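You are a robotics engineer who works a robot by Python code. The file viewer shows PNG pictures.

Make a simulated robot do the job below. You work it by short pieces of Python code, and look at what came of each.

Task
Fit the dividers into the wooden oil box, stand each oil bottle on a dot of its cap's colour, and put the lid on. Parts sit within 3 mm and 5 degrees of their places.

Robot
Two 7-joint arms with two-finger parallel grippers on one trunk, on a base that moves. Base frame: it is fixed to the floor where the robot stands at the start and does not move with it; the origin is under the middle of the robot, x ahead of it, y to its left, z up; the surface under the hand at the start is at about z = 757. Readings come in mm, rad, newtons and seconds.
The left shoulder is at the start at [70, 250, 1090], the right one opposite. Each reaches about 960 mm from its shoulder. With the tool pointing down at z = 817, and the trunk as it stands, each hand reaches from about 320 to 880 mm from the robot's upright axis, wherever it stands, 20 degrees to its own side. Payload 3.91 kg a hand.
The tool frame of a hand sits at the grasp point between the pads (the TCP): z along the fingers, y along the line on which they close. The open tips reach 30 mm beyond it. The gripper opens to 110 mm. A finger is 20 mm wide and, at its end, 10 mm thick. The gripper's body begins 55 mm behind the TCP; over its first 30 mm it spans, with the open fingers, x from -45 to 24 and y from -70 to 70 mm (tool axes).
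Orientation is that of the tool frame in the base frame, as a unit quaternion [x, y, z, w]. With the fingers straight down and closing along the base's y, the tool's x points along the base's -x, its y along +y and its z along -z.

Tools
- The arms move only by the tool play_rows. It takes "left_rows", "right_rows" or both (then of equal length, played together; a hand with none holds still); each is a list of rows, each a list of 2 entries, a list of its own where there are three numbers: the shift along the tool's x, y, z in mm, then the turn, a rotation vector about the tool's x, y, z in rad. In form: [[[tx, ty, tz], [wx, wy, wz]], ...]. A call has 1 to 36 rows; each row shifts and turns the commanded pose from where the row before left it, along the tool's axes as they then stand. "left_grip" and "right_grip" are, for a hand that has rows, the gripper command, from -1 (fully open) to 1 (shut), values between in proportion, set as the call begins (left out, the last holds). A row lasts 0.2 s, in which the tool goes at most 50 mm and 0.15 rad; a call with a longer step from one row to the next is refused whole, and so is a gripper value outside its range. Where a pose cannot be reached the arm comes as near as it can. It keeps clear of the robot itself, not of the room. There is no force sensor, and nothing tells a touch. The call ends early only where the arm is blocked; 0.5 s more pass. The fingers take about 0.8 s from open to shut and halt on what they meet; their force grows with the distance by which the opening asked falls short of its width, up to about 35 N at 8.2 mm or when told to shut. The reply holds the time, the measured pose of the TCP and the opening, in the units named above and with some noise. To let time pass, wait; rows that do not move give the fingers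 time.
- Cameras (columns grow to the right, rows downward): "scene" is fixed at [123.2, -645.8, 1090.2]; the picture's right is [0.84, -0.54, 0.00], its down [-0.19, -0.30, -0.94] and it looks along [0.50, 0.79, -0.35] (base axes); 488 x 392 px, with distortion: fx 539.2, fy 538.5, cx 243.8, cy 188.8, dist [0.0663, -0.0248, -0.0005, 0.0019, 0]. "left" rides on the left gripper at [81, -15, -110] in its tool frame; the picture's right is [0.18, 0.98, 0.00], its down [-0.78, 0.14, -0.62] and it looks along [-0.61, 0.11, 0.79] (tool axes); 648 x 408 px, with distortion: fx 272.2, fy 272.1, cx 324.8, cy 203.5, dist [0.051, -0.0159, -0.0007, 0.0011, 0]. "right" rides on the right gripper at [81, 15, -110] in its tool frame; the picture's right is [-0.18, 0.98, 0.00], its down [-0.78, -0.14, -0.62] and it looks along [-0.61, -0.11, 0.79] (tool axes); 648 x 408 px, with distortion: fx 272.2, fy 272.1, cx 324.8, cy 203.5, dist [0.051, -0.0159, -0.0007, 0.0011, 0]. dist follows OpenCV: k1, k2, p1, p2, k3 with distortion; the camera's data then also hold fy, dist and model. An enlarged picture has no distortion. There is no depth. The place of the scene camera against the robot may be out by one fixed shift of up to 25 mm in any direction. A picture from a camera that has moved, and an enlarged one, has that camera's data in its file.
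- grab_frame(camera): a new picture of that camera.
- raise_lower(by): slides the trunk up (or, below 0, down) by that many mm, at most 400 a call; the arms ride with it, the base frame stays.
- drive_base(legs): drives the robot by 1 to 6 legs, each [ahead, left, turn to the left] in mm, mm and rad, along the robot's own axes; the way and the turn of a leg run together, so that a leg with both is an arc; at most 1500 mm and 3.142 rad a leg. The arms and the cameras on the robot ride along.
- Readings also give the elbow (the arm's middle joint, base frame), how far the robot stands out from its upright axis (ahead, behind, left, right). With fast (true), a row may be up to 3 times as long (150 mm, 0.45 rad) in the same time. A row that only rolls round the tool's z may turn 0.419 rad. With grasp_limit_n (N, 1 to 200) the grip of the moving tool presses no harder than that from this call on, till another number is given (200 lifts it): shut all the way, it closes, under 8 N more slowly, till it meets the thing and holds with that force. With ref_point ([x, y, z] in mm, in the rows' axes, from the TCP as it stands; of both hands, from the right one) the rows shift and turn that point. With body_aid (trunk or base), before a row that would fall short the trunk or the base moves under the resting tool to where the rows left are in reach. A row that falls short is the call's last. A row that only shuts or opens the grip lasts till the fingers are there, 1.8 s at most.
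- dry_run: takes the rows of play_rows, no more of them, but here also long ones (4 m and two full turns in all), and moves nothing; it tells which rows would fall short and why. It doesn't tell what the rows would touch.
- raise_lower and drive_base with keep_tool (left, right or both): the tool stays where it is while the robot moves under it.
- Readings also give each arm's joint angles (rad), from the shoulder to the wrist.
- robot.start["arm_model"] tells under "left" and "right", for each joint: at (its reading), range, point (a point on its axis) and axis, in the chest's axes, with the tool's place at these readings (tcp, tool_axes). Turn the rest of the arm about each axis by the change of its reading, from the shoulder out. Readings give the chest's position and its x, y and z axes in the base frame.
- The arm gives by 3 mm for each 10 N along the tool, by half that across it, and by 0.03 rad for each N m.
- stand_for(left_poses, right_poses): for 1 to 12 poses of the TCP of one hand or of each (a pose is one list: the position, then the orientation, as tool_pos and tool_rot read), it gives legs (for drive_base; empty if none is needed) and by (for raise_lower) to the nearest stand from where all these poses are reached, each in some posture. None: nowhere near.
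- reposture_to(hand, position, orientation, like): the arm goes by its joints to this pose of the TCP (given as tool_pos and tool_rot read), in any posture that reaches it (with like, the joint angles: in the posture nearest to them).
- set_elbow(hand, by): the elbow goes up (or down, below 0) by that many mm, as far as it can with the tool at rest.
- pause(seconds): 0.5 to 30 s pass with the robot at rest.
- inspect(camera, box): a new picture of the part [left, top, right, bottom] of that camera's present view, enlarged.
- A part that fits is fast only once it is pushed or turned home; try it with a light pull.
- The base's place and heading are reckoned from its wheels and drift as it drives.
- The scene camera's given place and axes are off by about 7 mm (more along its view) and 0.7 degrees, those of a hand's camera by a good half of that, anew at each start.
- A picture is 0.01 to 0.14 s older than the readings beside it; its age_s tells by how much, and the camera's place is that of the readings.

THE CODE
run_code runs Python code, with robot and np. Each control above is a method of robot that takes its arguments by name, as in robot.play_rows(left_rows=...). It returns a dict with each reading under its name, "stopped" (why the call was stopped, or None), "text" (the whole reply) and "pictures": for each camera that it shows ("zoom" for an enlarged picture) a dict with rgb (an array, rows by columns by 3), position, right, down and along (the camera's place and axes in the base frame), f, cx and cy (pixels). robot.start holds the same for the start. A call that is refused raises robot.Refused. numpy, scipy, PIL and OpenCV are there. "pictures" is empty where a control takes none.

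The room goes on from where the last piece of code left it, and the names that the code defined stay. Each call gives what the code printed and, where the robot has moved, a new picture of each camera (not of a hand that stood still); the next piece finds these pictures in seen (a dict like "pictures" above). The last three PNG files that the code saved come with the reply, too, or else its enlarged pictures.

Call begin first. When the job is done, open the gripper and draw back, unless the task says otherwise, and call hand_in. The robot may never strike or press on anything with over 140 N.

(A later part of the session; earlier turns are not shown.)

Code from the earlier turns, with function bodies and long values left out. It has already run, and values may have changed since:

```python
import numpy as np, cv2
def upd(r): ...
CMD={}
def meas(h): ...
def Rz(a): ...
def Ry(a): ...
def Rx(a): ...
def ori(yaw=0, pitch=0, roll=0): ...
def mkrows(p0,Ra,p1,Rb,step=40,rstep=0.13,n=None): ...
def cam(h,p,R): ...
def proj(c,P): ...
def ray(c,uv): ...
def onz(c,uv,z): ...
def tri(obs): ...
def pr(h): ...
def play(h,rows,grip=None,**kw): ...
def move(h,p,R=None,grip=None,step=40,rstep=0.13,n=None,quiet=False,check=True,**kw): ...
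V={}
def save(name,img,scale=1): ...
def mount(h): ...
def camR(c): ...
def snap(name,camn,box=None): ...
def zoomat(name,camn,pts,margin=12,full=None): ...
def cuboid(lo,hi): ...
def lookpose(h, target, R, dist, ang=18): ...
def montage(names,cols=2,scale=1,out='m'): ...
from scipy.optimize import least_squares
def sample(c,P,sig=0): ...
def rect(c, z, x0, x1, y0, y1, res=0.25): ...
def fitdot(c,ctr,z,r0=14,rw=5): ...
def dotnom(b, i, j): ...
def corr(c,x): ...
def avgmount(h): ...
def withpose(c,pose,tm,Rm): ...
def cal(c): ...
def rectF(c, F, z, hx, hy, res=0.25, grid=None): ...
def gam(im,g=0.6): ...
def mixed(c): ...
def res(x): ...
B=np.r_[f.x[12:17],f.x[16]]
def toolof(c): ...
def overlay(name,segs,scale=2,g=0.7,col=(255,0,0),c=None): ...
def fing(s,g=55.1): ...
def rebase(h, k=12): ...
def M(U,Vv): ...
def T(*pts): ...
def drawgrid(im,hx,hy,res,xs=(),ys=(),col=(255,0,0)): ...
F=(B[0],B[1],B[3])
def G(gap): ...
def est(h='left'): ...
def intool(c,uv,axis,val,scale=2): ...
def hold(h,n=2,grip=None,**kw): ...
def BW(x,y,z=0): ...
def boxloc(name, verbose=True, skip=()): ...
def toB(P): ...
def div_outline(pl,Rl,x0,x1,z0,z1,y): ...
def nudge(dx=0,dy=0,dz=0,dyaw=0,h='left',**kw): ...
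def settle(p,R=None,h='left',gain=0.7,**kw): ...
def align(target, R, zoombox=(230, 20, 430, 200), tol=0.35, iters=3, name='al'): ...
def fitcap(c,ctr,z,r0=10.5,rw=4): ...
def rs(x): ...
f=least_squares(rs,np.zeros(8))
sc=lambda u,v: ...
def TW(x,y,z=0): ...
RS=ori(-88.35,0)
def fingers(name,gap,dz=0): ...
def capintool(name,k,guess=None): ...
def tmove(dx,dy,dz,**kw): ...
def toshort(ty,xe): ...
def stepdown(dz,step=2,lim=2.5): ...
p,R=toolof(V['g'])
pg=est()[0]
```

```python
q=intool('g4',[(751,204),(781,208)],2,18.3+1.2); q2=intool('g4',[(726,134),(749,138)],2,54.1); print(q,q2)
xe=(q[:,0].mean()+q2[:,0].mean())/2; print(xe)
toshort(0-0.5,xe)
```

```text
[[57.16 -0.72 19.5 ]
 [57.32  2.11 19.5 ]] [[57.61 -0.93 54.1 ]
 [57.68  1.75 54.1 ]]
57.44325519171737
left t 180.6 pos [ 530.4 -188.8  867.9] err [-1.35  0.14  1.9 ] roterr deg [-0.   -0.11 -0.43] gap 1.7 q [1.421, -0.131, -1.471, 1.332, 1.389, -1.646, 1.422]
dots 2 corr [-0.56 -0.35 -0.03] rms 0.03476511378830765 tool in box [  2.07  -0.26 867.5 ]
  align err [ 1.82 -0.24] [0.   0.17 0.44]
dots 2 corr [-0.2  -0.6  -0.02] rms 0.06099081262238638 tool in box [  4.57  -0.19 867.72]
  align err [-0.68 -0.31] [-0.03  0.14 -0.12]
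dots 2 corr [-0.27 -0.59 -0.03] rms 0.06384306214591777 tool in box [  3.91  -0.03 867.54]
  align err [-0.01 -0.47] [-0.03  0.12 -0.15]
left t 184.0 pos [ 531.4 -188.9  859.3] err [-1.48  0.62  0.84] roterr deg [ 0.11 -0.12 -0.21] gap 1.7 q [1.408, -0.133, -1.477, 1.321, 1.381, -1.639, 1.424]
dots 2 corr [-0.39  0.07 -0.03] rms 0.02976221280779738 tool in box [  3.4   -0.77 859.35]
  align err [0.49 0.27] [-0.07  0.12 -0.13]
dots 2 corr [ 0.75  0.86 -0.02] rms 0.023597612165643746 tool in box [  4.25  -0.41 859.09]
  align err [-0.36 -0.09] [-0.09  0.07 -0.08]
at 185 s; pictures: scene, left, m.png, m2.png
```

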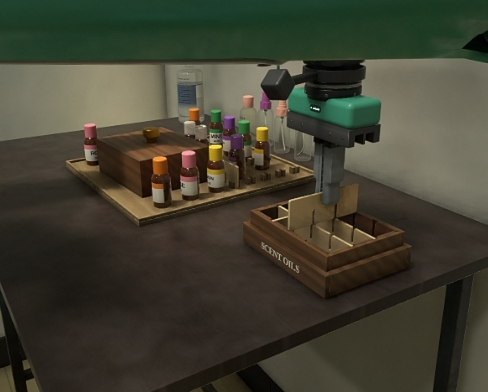

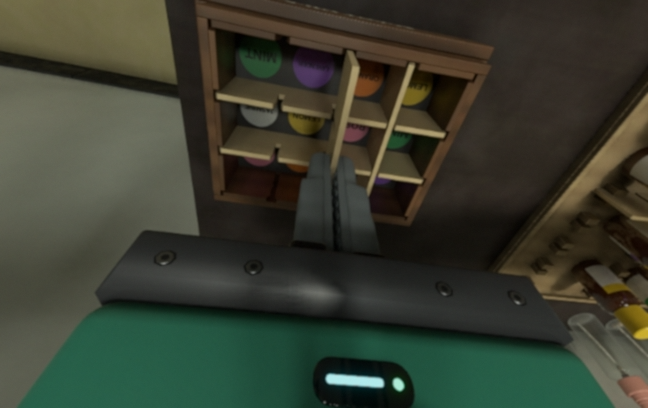

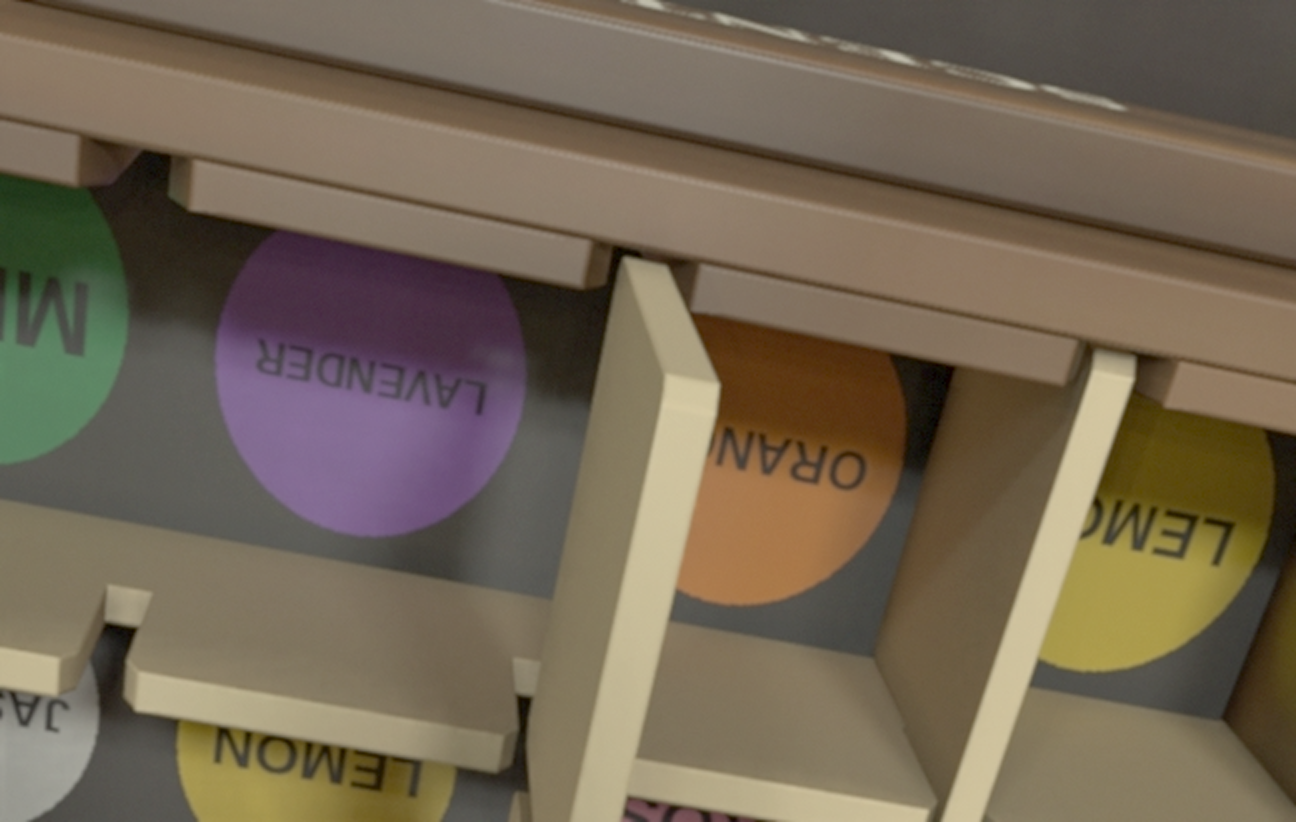

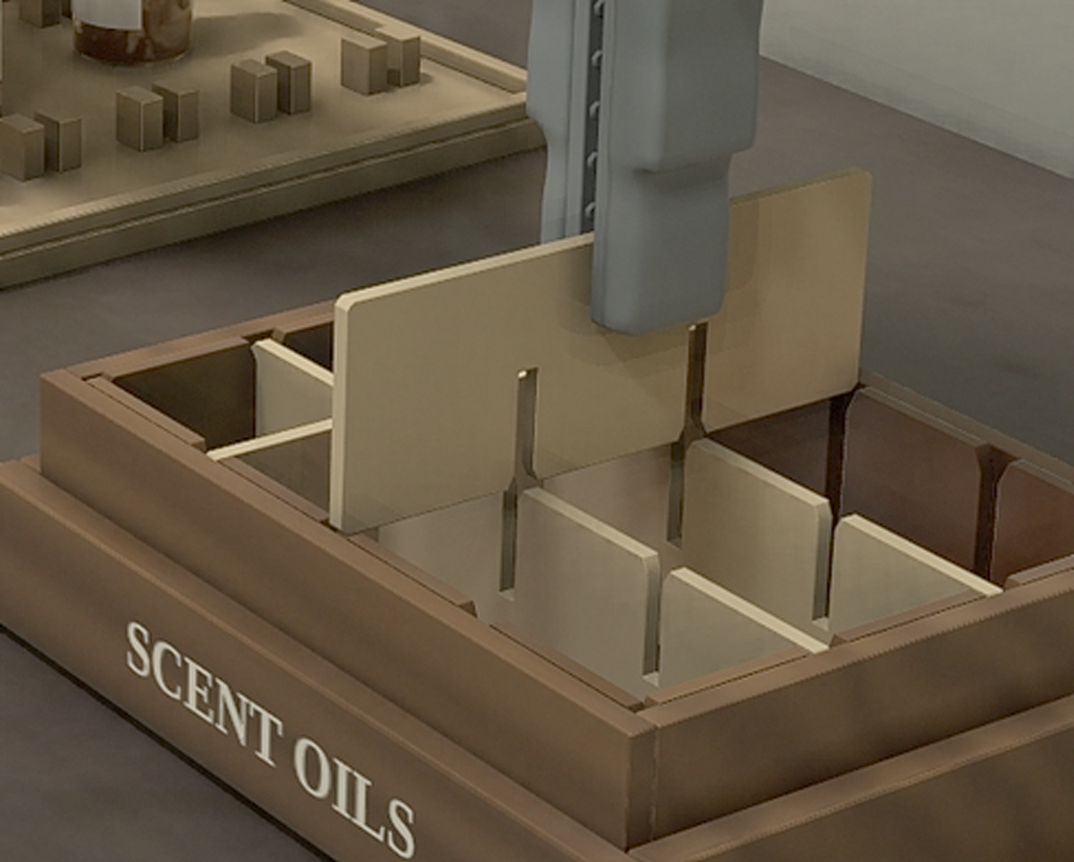

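```python
nudge(-0.2,-0.2,0,quiet=True)
for d in (5,6,5,4,4,6,5,2.5):
    e=stepdown(d)
    if e[2]>3: print('lag'); break
snap('e','left',[290,15,410,125]); snap('s','scene',[245,165,385,270])
save('m',gam(V['e']['rgb']),1.3); save('m2',gam(V['s']['rgb']),2.2)
```

```text
z 854.5 err [-0.41  1.18  1.02] tilt [ 0.02 -0.15 -0.22]
z 848.6 err [-0.35  0.9   1.15] tilt [ 0.04 -0.16 -0.2 ]
z 842.6 err [-1.1   1.93  0.14] tilt [-0.02 -0.13 -0.2 ]
z 839.2 err [-1.61  1.26  0.79] tilt [ 0.09 -0.16 -0.18]
z 835.1 err [-0.68  0.38  0.65] tilt [ 0.09 -0.09 -0.21]
z 830.2 err [-1.24  1.25  1.71] tilt [ 0.13 -0.13 -0.25]
z 824.2 err [-1.3   1.11  0.72] tilt [ 0.08 -0.11 -0.16]
z 821.5 err [-1.26  0.93  0.53] tilt [ 0.03 -0.08 -0.2 ]
at 193 s; pictures: scene, left, m.png, m2.png
```

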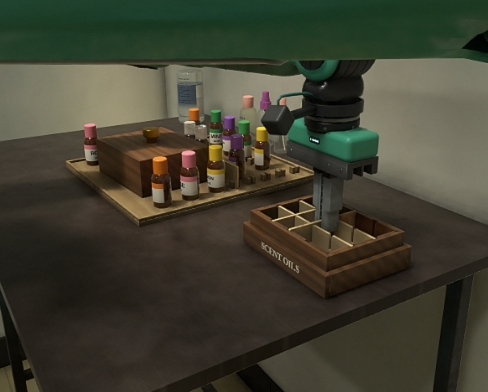

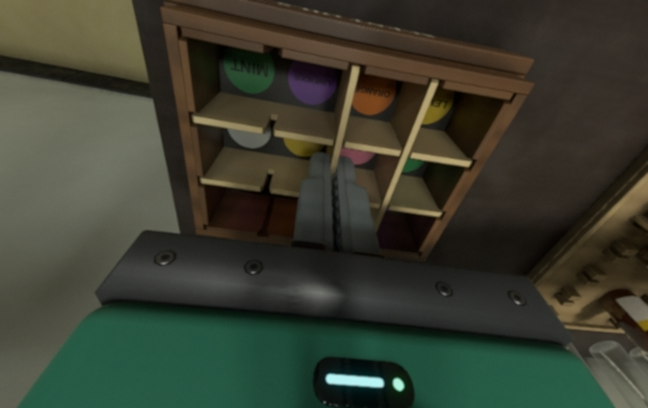

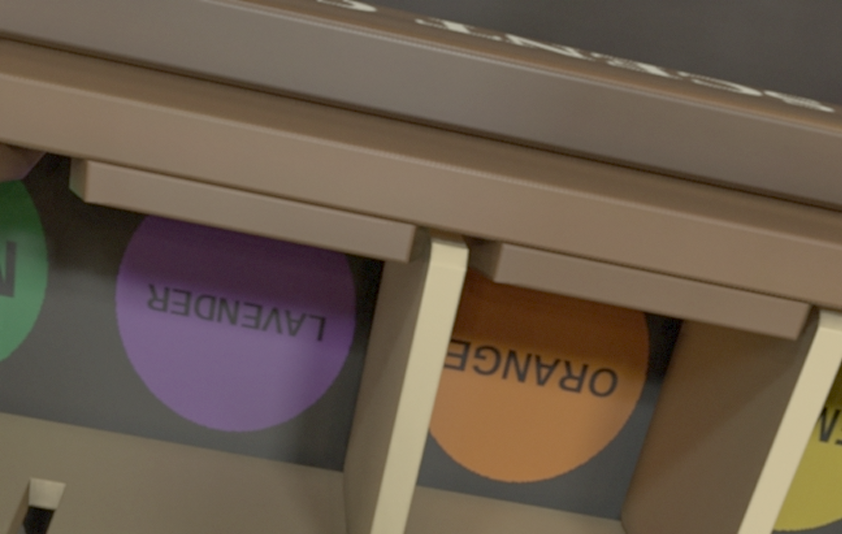

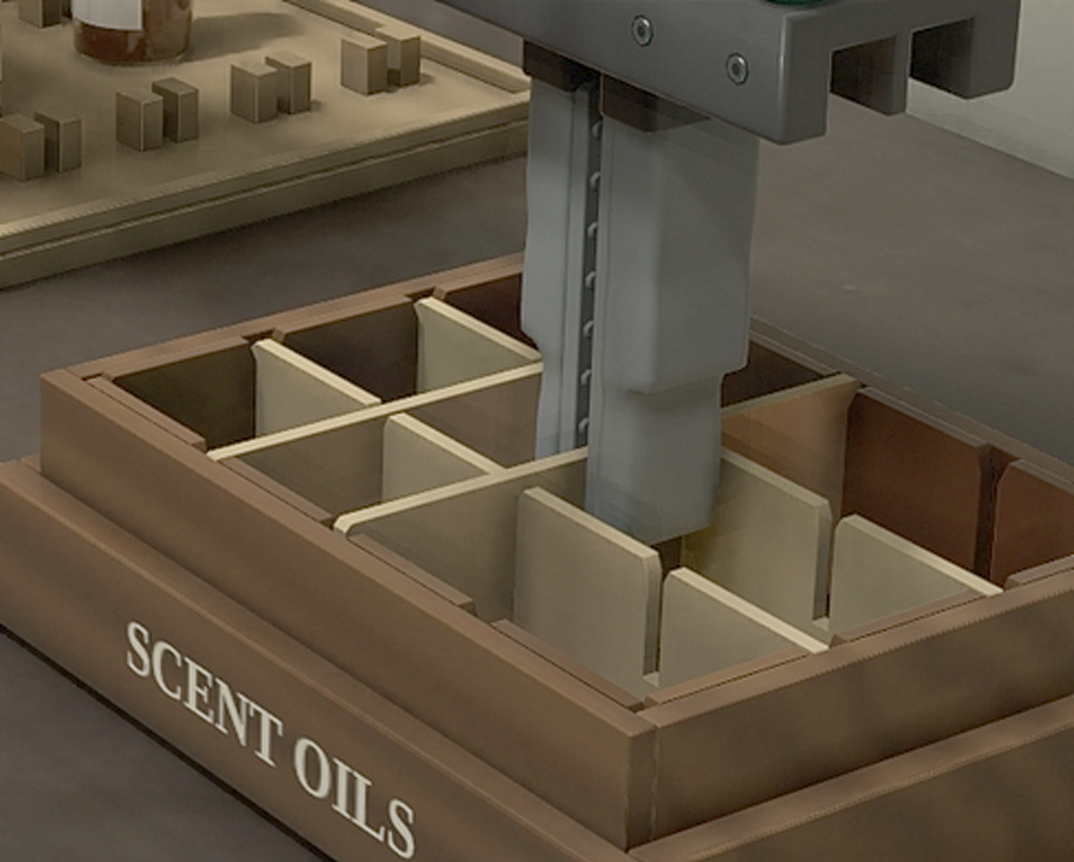

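```python
stepdown(2.2)
hold('left',3,G(9.0)); nudge(0,0,25,step=6,quiet=True)
snap('s','scene',[245,165,385,270]); save('m2',gam(V['s']['rgb']),1.6)
nudge(0,0,85,quiet=True)
move('left',[550,0,935],ori(-45,0),quiet=True)
move('left',TW(-64.5,-4.3,905),RS,quiet=True)
settle(TW(-64.5,-4.3,876),RS,step=12)
move('left',TW(-64.5,-4.3,872),RS,step=4)
upd(robot.pause(seconds=0.5))
snap('g','left',[230,20,430,200]); print(capintool('g','purple1'),capintool('g','yellow1'))
save('m',gam(V['g']['rgb']),2)
```

```text
z 820.5 err [-0.79  1.    1.78] tilt [ 0.04 -0.24 -0.26]
settle err [ 0.11 -0.27  0.55] [-0.06  0.2  -0.04]
left t 202.4 pos [551.1 100.4 871.6] err [ 0.44  1.61 -0.4 ] roterr deg [-0.08  0.24 -0.03] gap 9.7 q [1.415, 0.564, -1.438, 1.836, 1.457, -1.649, -0.283]
(array([ 1.94, 33.7 , 32.23]), np.float64(10.483425336536664), np.float64(0.94)) (array([-32.81, -30.6 ,  32.56]), np.float64(8.525804445260643), np.float64(0.94))
at 203 s; pictures: scene, left, m2.png, m.png
```

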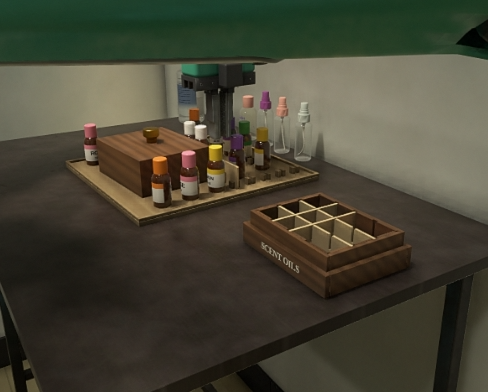

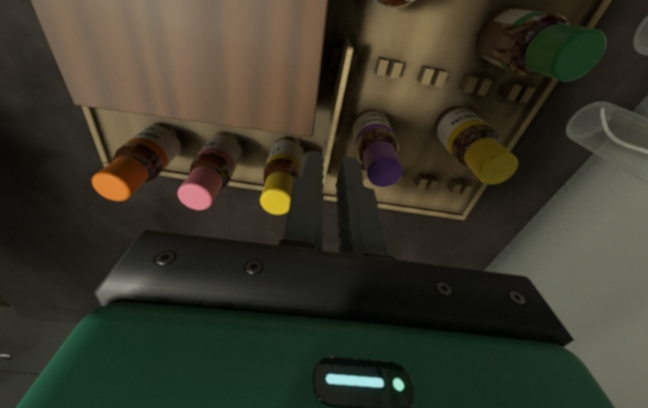

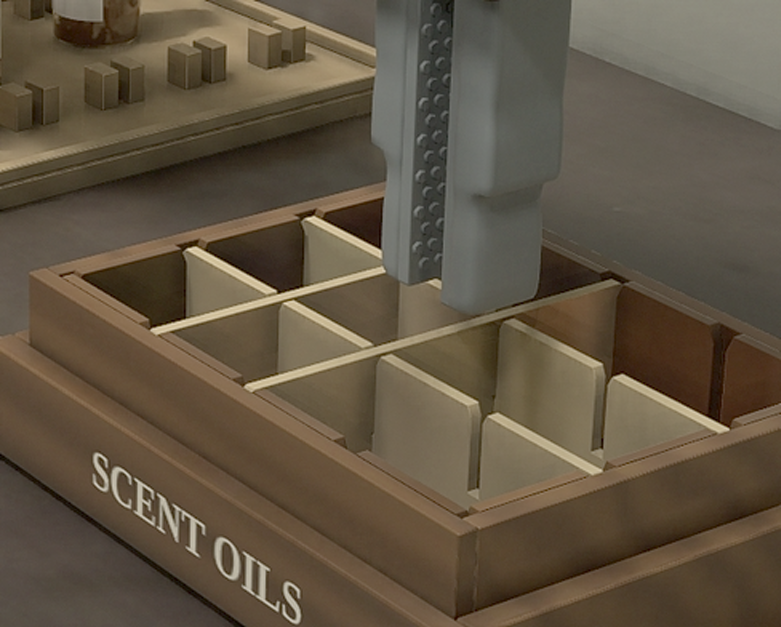

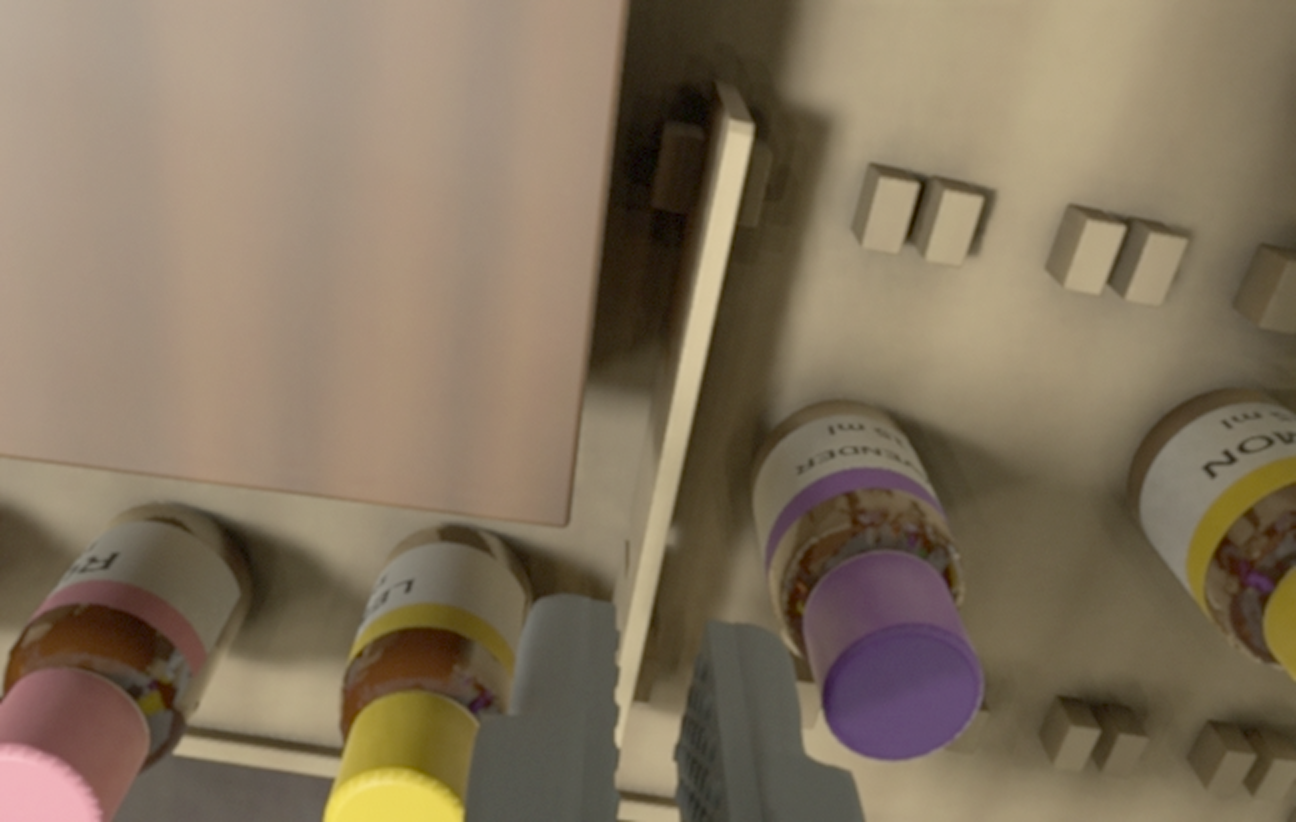

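```python
p,R=toolof(V['g']); print(intool('g',[(731,119),(755,123),(631,590),(650,594)],2,p[2]-802))
print('lid',intool('g',[(567,526)],2,p[2]-829))
tmove(-1.0,0.7,8,step=4)
upd(robot.pause(seconds=0.5))
snap('g2','left',[230,20,430,200]); print(capintool('g2','purple1')); print(toolof(V['g2'])[0])
save('m',gam(V['g2']['rgb']),2)
```

```text
[[57.1   0.89 70.36]
 [57.2   3.94 70.36]
 [-8.52  0.09 70.36]
 [-8.67  3.14 70.36]]
lid [[ 12.21 -12.11  43.36]]
left t 203.7 pos [550.2 100.3 863.8] err [-1.18  2.49 -0.2 ] roterr deg [-0.08  0.24 -0.03] gap 9.7 q [1.403, 0.56, -1.445, 1.833, 1.443, -1.639, -0.284]
(array([ 2.95, 33.25, 23.68]), np.float64(10.410002598689383), np.float64(0.88))
[550.92  99.5  863.79]
at 204 s; pictures: scene, left, m.png
```

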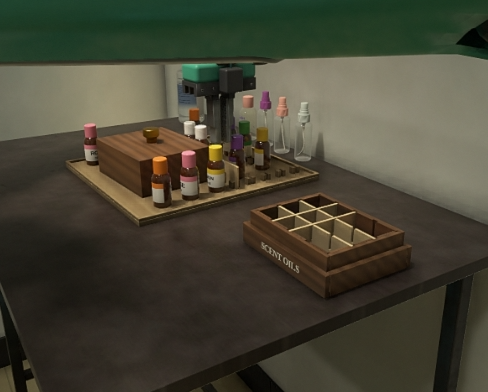

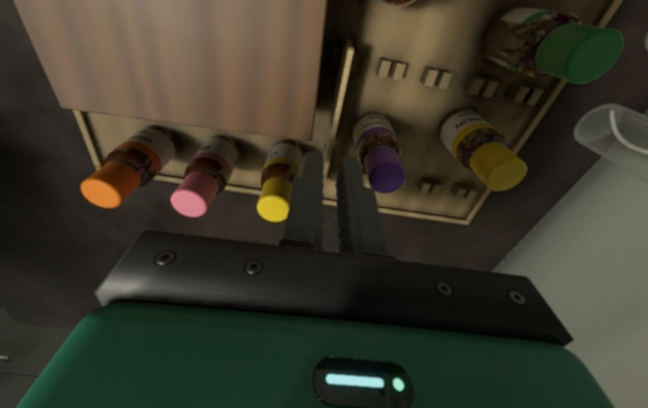

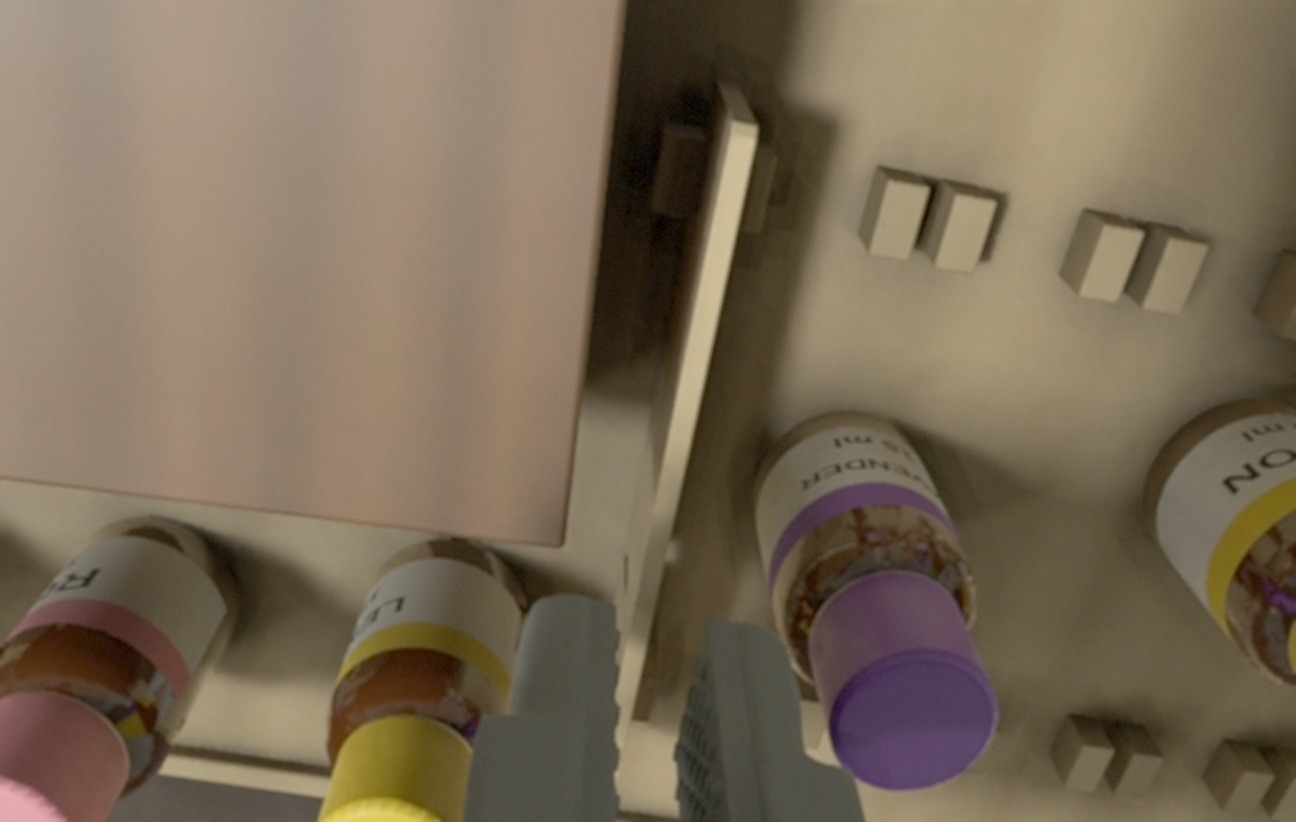

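```python
p,R=CMD['left']; move('left',p+R@np.array([-0.3,0.1,12]),Rz(-0.55)@R,step=3)
snap('g2','left',[230,20,430,200])
e=stepdown(12,step=3); 
e=stepdown(10,step=3); assert e[2]<3
e=stepdown(9.5,step=3); assert e[2]<3
hold('left',1,1.0); hold('left',2); pr('left'); pg=est()[0]; print(pg)
snap('g3','left',[230,20,430,200])
tmove(0,0,-16,step=4,quiet=True)
tmove(0,0,-85,step=10)
snap('g4','left',[230,20,430,200])
save('m',gam(np.hstack([V['g2']['rgb'],V['g3']['rgb']]))); save('m2',gam(V['g4']['rgb']),2)
print(capintool('g4','purple1'))
```

```text
left t 205.6 pos [551.7  98.6 850.8] err [ 0.21  1.09 -1.2 ] roterr deg [ 0.08 -0.08 -0.37] gap 9.7 q [1.388, 0.559, -1.457, 1.831, 1.419, -1.625, -0.298]
z 839.4 err [ 0.1   1.29 -0.58] tilt [ 0.15 -0.04 -0.37]
z 830.7 err [-0.01  1.23  0.69] tilt [ 0.1  -0.11 -0.34]
z 819.2 err [-0.15  0.44 -1.33] tilt [ 0.17 -0.03 -0.39]
left t 210.2 pos [551.4 100.4 820.6] err [-0.09  2.89  0.1 ] roterr deg [-0.08 -0.41 -0.29] gap 1.8 q [1.34, 0.56, -1.482, 1.82, 1.365, -1.581, -0.305]
[551.37  99.91 820.77]
left t 213.6 pos [550.5  98.1 921.3] err [-0.99  0.59 -0.2 ] roterr deg [-0.16 -0.33 -0.13] gap 1.8 q [1.489, 0.557, -1.395, 1.838, 1.531, -1.712, -0.283]
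(array([ 3.32, 32.89, 81.32]), np.float64(10.42244903461351), np.float64(0.76))
at 214 s; pictures: scene, left, m.png, m2.png
```

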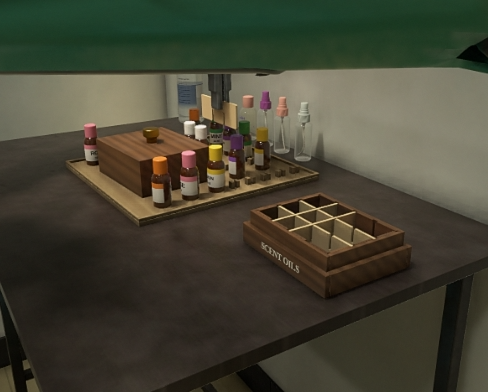

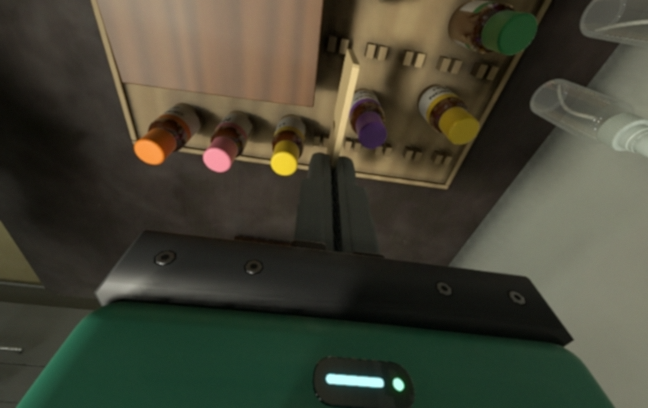

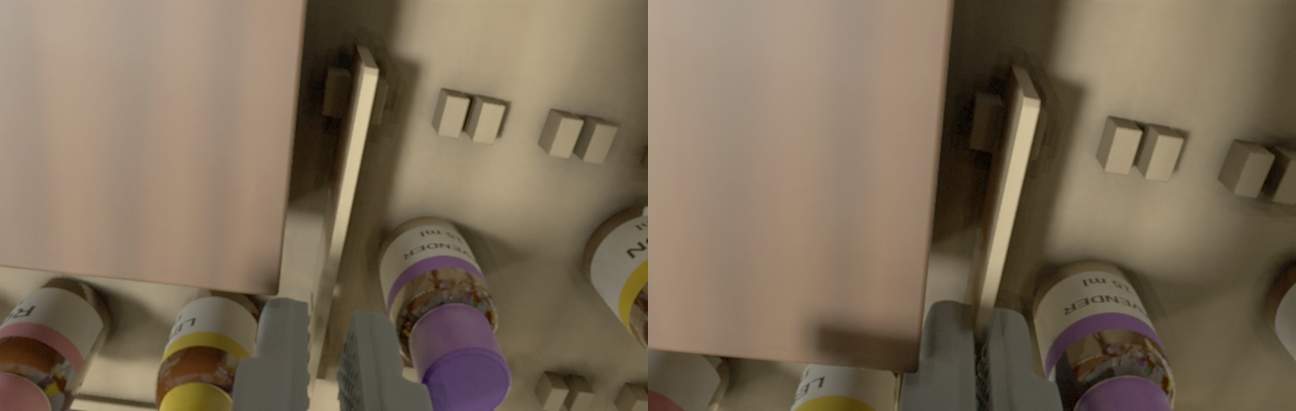

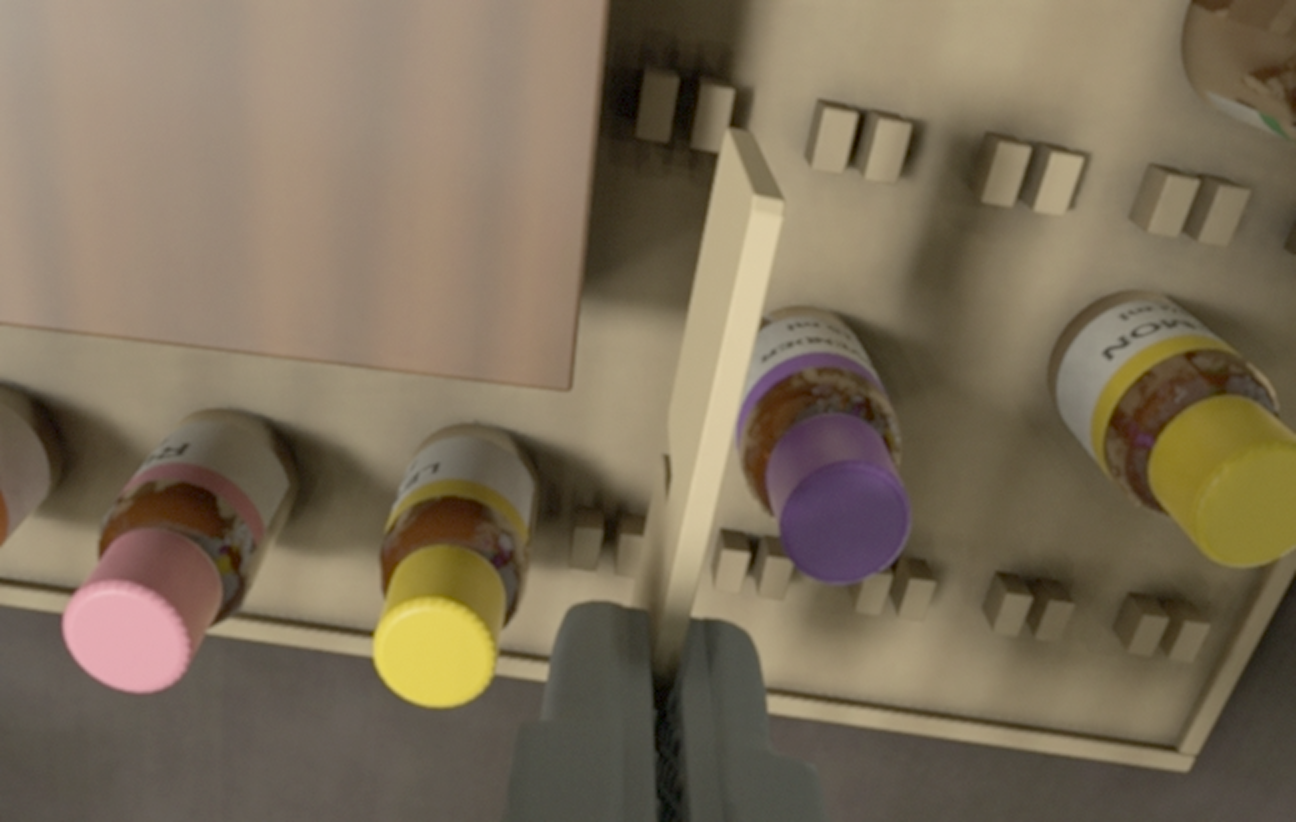

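```python
q=intool('g4',[(754,194),(784,198)],2,18.3+1.2); q2=intool('g4',[(727,126),(750,130)],2,54.1); print(q,q2)
xe=(q[:,0].mean()+q2[:,0].mean())/2; print(xe)
def boxloc(name,verbose=True,skip=(),thr=0.55):
    c0=V[name]; c=cal(c0); P=[];Q=[];ids=[]
    H,W=c['rgb'].shape[:2]
    for i in range(3):
        for j in range(4):
            if (i,j) in skip: continue
            p=dotnom(B,i,j); uv=proj(c,p)[0]
            if not(0<uv[0]<W and 0<uv[1]<H): continue
            ctr,r,inl=fitdot(c,p[:2],B[2],r0=13.6,rw=3)
            if inl>thr and abs(r-13.6)<0.4 and np.linalg.norm(ctr-p[:2])<3: P.append(p[:2]);Q.append(ctr);ids.append((i,j))
    p,R=toolof(c0); x=np.zeros(3)
    if P:
        P=np.array(P);Q=np.array(Q)
        def rs(x): return np.r_[((Q-p[:2])@Rz(x[2])[:2,:2].T+p[:2]+x[:2]-P).ravel()/0.12,x[2]/0.15]
        x=least_squares(rs,[0,0,0],loss='soft_l1').x
    p2=p+np.r_[x[:2],0]; R2=Rz(x[2])@R
    pl=Rz(-B[3])@(p2-np.r_[B[:2],0]); Rl=Rz(-B[3])@R2
    if verbose: print('dots',ids,'corr',x,'tool in box',pl)
    return pl,Rl
toshort(-35.2-0.6,xe)
```

```text
[[58.03 -0.64 19.5 ]
 [58.19  2.17 19.5 ]] [[58.42 -1.   54.1 ]
 [58.48  1.67 54.1 ]]
58.28044290581203
left t 218.0 pos [ 530.1 -223.8  865.1] err [-1.83  0.45 -0.9 ] roterr deg [-0.23  0.   -0.2 ] gap 1.8 q [1.417, -0.222, -1.47, 1.213, 1.379, -1.637, 1.4]
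dots [(0, 0), (0, 2), (1, 0)] corr [ 0.18 -0.32 -0.03] tool in box [  3.58 -35.12 865.33]
  align err [ 1.15 -0.68] [0.16 0.09 0.2 ]
dots [(0, 0), (0, 2), (1, 0)] corr [-0.24 -1.41  0.03] tool in box [  4.92 -36.   864.34]
  align err [-0.19  0.2 ] [0.2  0.04 0.14]
left t 220.1 pos [ 531.8 -223.8  861.4] err [-1.27  1.16 -0.26] roterr deg [-0.23  0.   -0.37] gap 1.8 q [1.412, -0.223, -1.471, 1.206, 1.374, -1.634, 1.395]
dots [(0, 0), (1, 0)] corr [-0.28 -0.31  0.  ] tool in box [  4.72 -35.46 861.09]
  align err [ 0.01 -0.34] [0.17 0.06 0.16]
at 221 s; pictures: scene, left, m.png, m2.png
```

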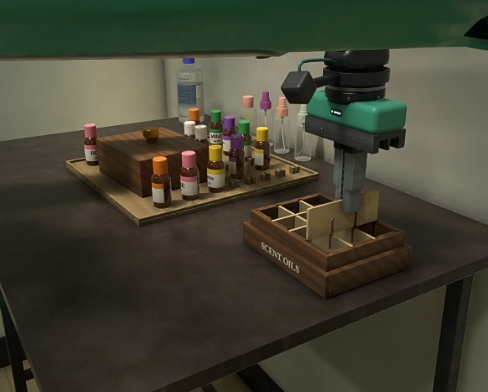

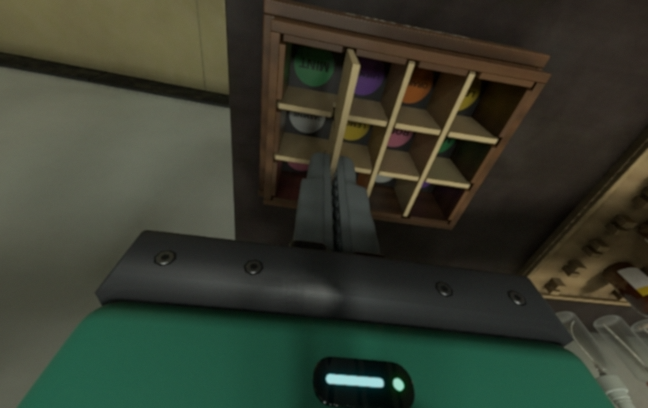

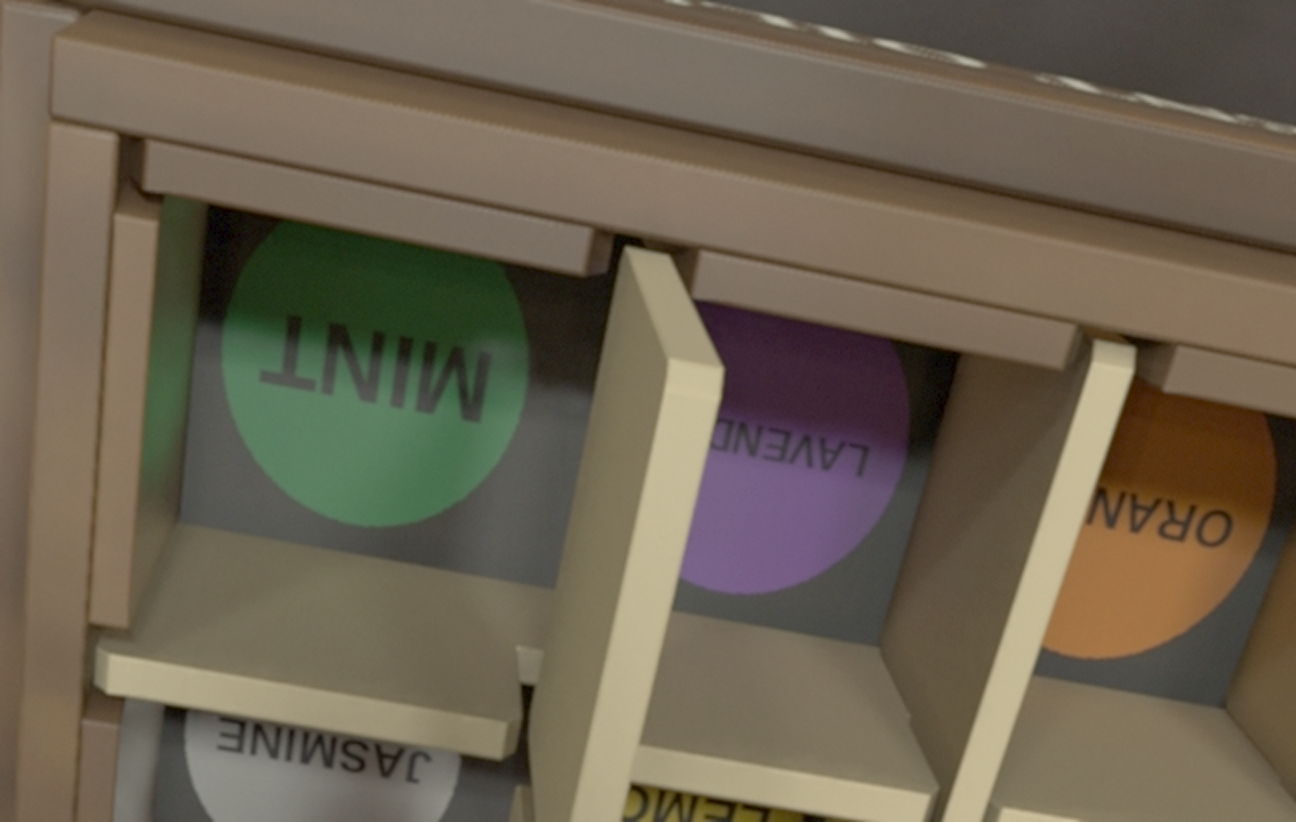

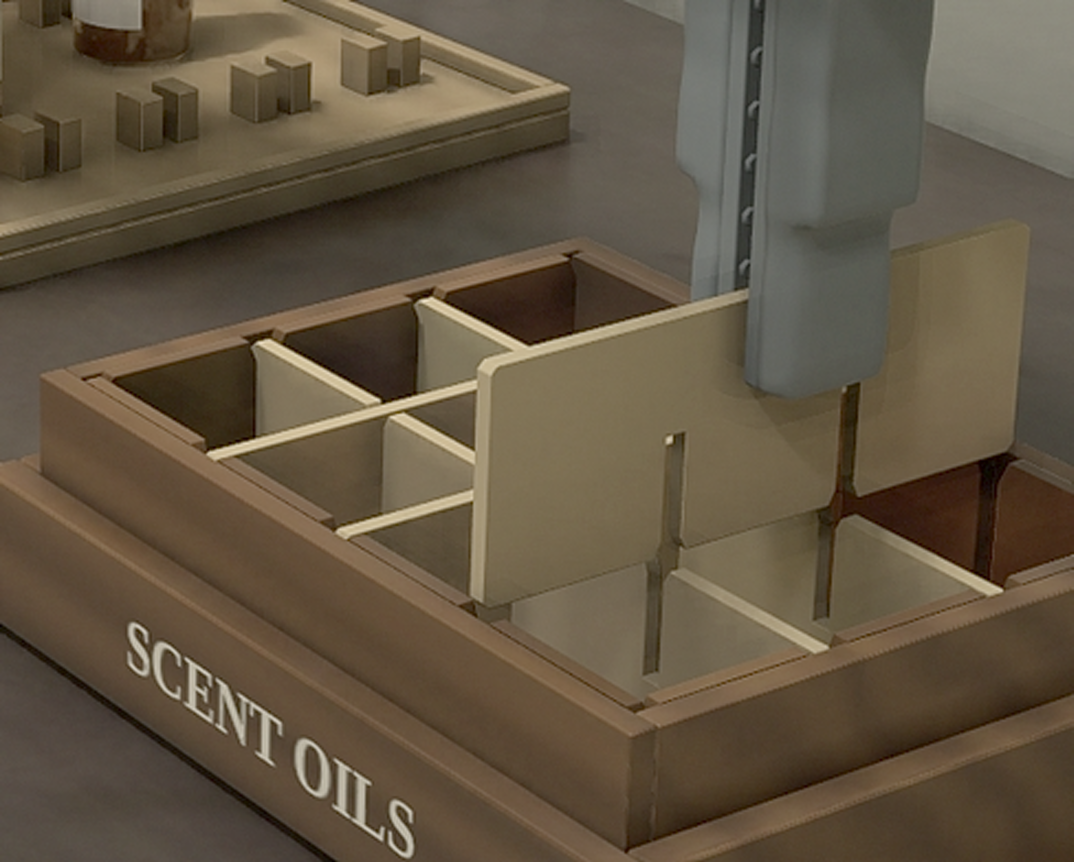

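```python
nudge(-0.2,-0.4,0,quiet=True)
for d in (6,6,6,4,4,6,5,3):
    e=stepdown(d)
    if e[2]>2.5: print('lag'); break
snap('e','left',[290,15,410,125]); snap('s','scene',[245,165,385,270])
save('m',gam(V['e']['rgb']),1.3); save('m2',gam(V['s']['rgb']),2.2)
```

```text
z 855.5 err [-1.72  1.26 -0.18] tilt [ 0.13 -0.14 -0.08]
z 850.1 err [-0.11  0.67  0.49] tilt [ 0.07 -0.12 -0.19]
z 842.4 err [-1.73  1.06 -1.27] tilt [-0.07 -0.12 -0.26]
z 839.2 err [-0.61  1.12 -0.49] tilt [-0.04 -0.1  -0.29]
z 834.3 err [-0.36 -0.09 -1.4 ] tilt [-0.09 -0.05 -0.24]
z 828.9 err [-1.08  0.98 -0.73] tilt [-0.03 -0.08 -0.22]
z 823.8 err [-2.27  0.06 -0.9 ] tilt [-0.08 -0.11 -0.24]
z 819.3 err [-1.71  1.26 -2.4 ] tilt [-0.03 -0.05 -0.18]
at 228 s; pictures: scene, left, m.png, m2.png
```

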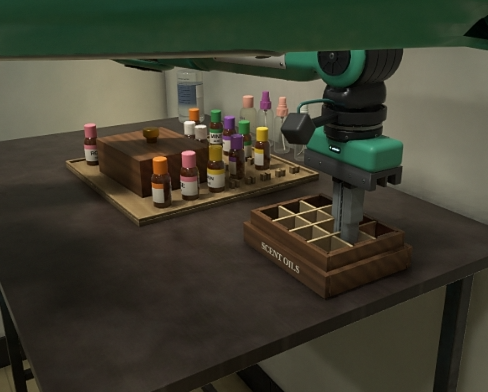

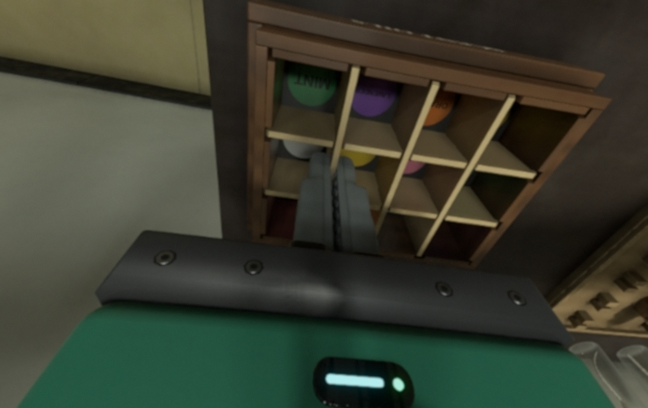

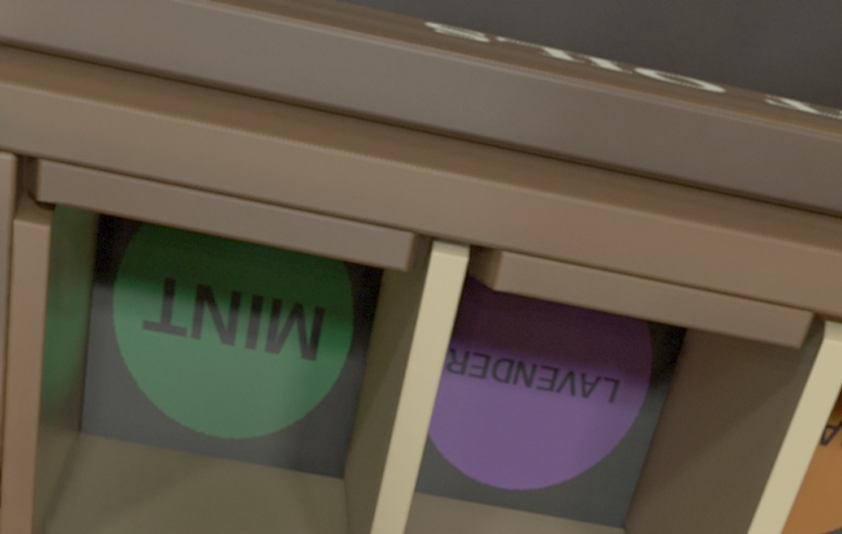

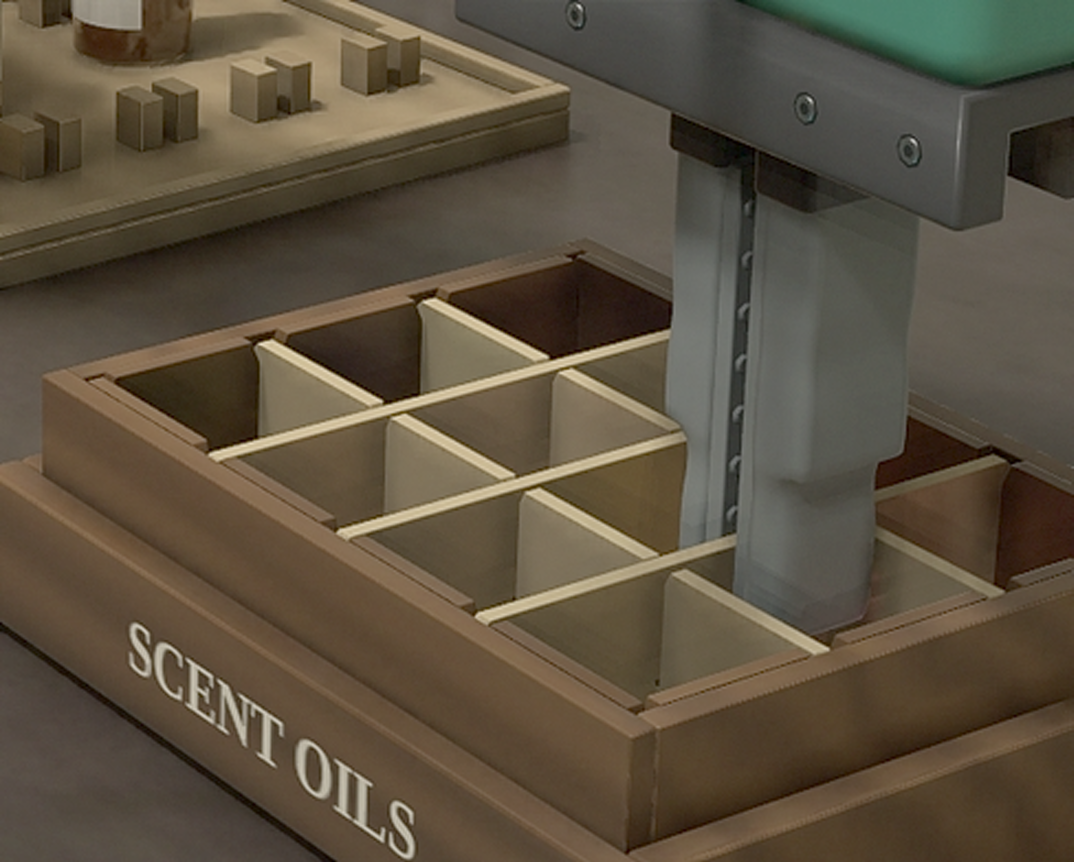

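```python
stepdown(1.5)
hold('left',3,G(9.5)); nudge(0,0,25,step=6,quiet=True)
nudge(0,0,70,quiet=True,grip=G(50))
OB=[]
for k,(yaw,pit,dist) in enumerate([(0,20,270),(-45,20,270),(-90,20,270),(-45,20,300)]):
    R=ori(yaw,pit); move('left',lookpose('left',[*B[:2],765],R,dist,ang=18),R,quiet=True); upd(robot.pause(seconds=0.5))
    f=snap(f'h{k}','left'); zoomat(f'h{k}z','left',cuboid([468,-266,762],[588,-110,802]),margin=4,full=f)
    c=cal(f'h{k}z'); L=[]
    for i in range(3):
        for j in range(4):
            p=dotnom(B,i,j); ctr,r,inl=fitdot(c,p[:2],B[2],r0=13.6,rw=3)
            if inl>0.7 and abs(r-13.6)<0.4: OB.append((i,j,ctr)); L.append(ctr-p[:2])
    print(k,len(L),np.mean(L,0),np.std(L,0))
f=least_squares(lambda x:np.concatenate([dotnom([x[0],x[1],0,x[2],B[4],B[5]],i,j)[:2]-c for i,j,c in OB]),B[[0,1,3]]); print(f.x,B)
save('m',gam(drawgrid(rectF(cal('h0z'),F,803,65,82,res=0.125),65,82,0.125,(17.6,-17.6,54,-54),(35.2,0,-35.2,71.5,-71.5))))
snap('s','scene',[235,180,420,310]); save('m2',gam(V['s']['rgb']),2.2)
```

```text
z 819.0 err [-1.46  1.36 -1.12] tilt [-0.05  0.06 -0.19]
0 5 [ 0.17 -0.73] [0.04 0.06]
1 4 [-0.38 -0.32] [0.08 0.1 ]
left hand would fall short: row 1, 2, 3, 4, 5, 6, 7 (row 1: joint 2 at its end (1 is at the shoulder); short by 3.0 mm and 0.052 rad; no clear posture reaches the last pose from here; it does with the base 100.0 mm ahead and 0.0 to the left; it does with the tool turned by [0.017, -0.244, -0.087] rad about the base axes; with body_aid the robot looks for a place from which the rows are in reach)
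Traceback (most recent call last):
  File "code53", line 7, in <module>
    R=ori(yaw,pit); move('left',lookpose('left',[*B[:2],765],R,dist,ang=18),R,quiet=True); upd(robot.pause(seconds=0.5))
                    ~~~~^^^^^^^^^^^^^^^^^^^^^^^^^^^^^^^^^^^^^^^^^^^^^^^^^^^^^^^^^^^^^^^^^
  File "code3", line 19, in move
    print(d['text']); raise RuntimeError('unreachable')
                      ^^^^^^^^^^^^^^^^^^^^^^^^^^^^^^^^^
RuntimeError: unreachable
at 235 s; pictures: scene, left, 624_zoom.png, 629_zoom.png
```

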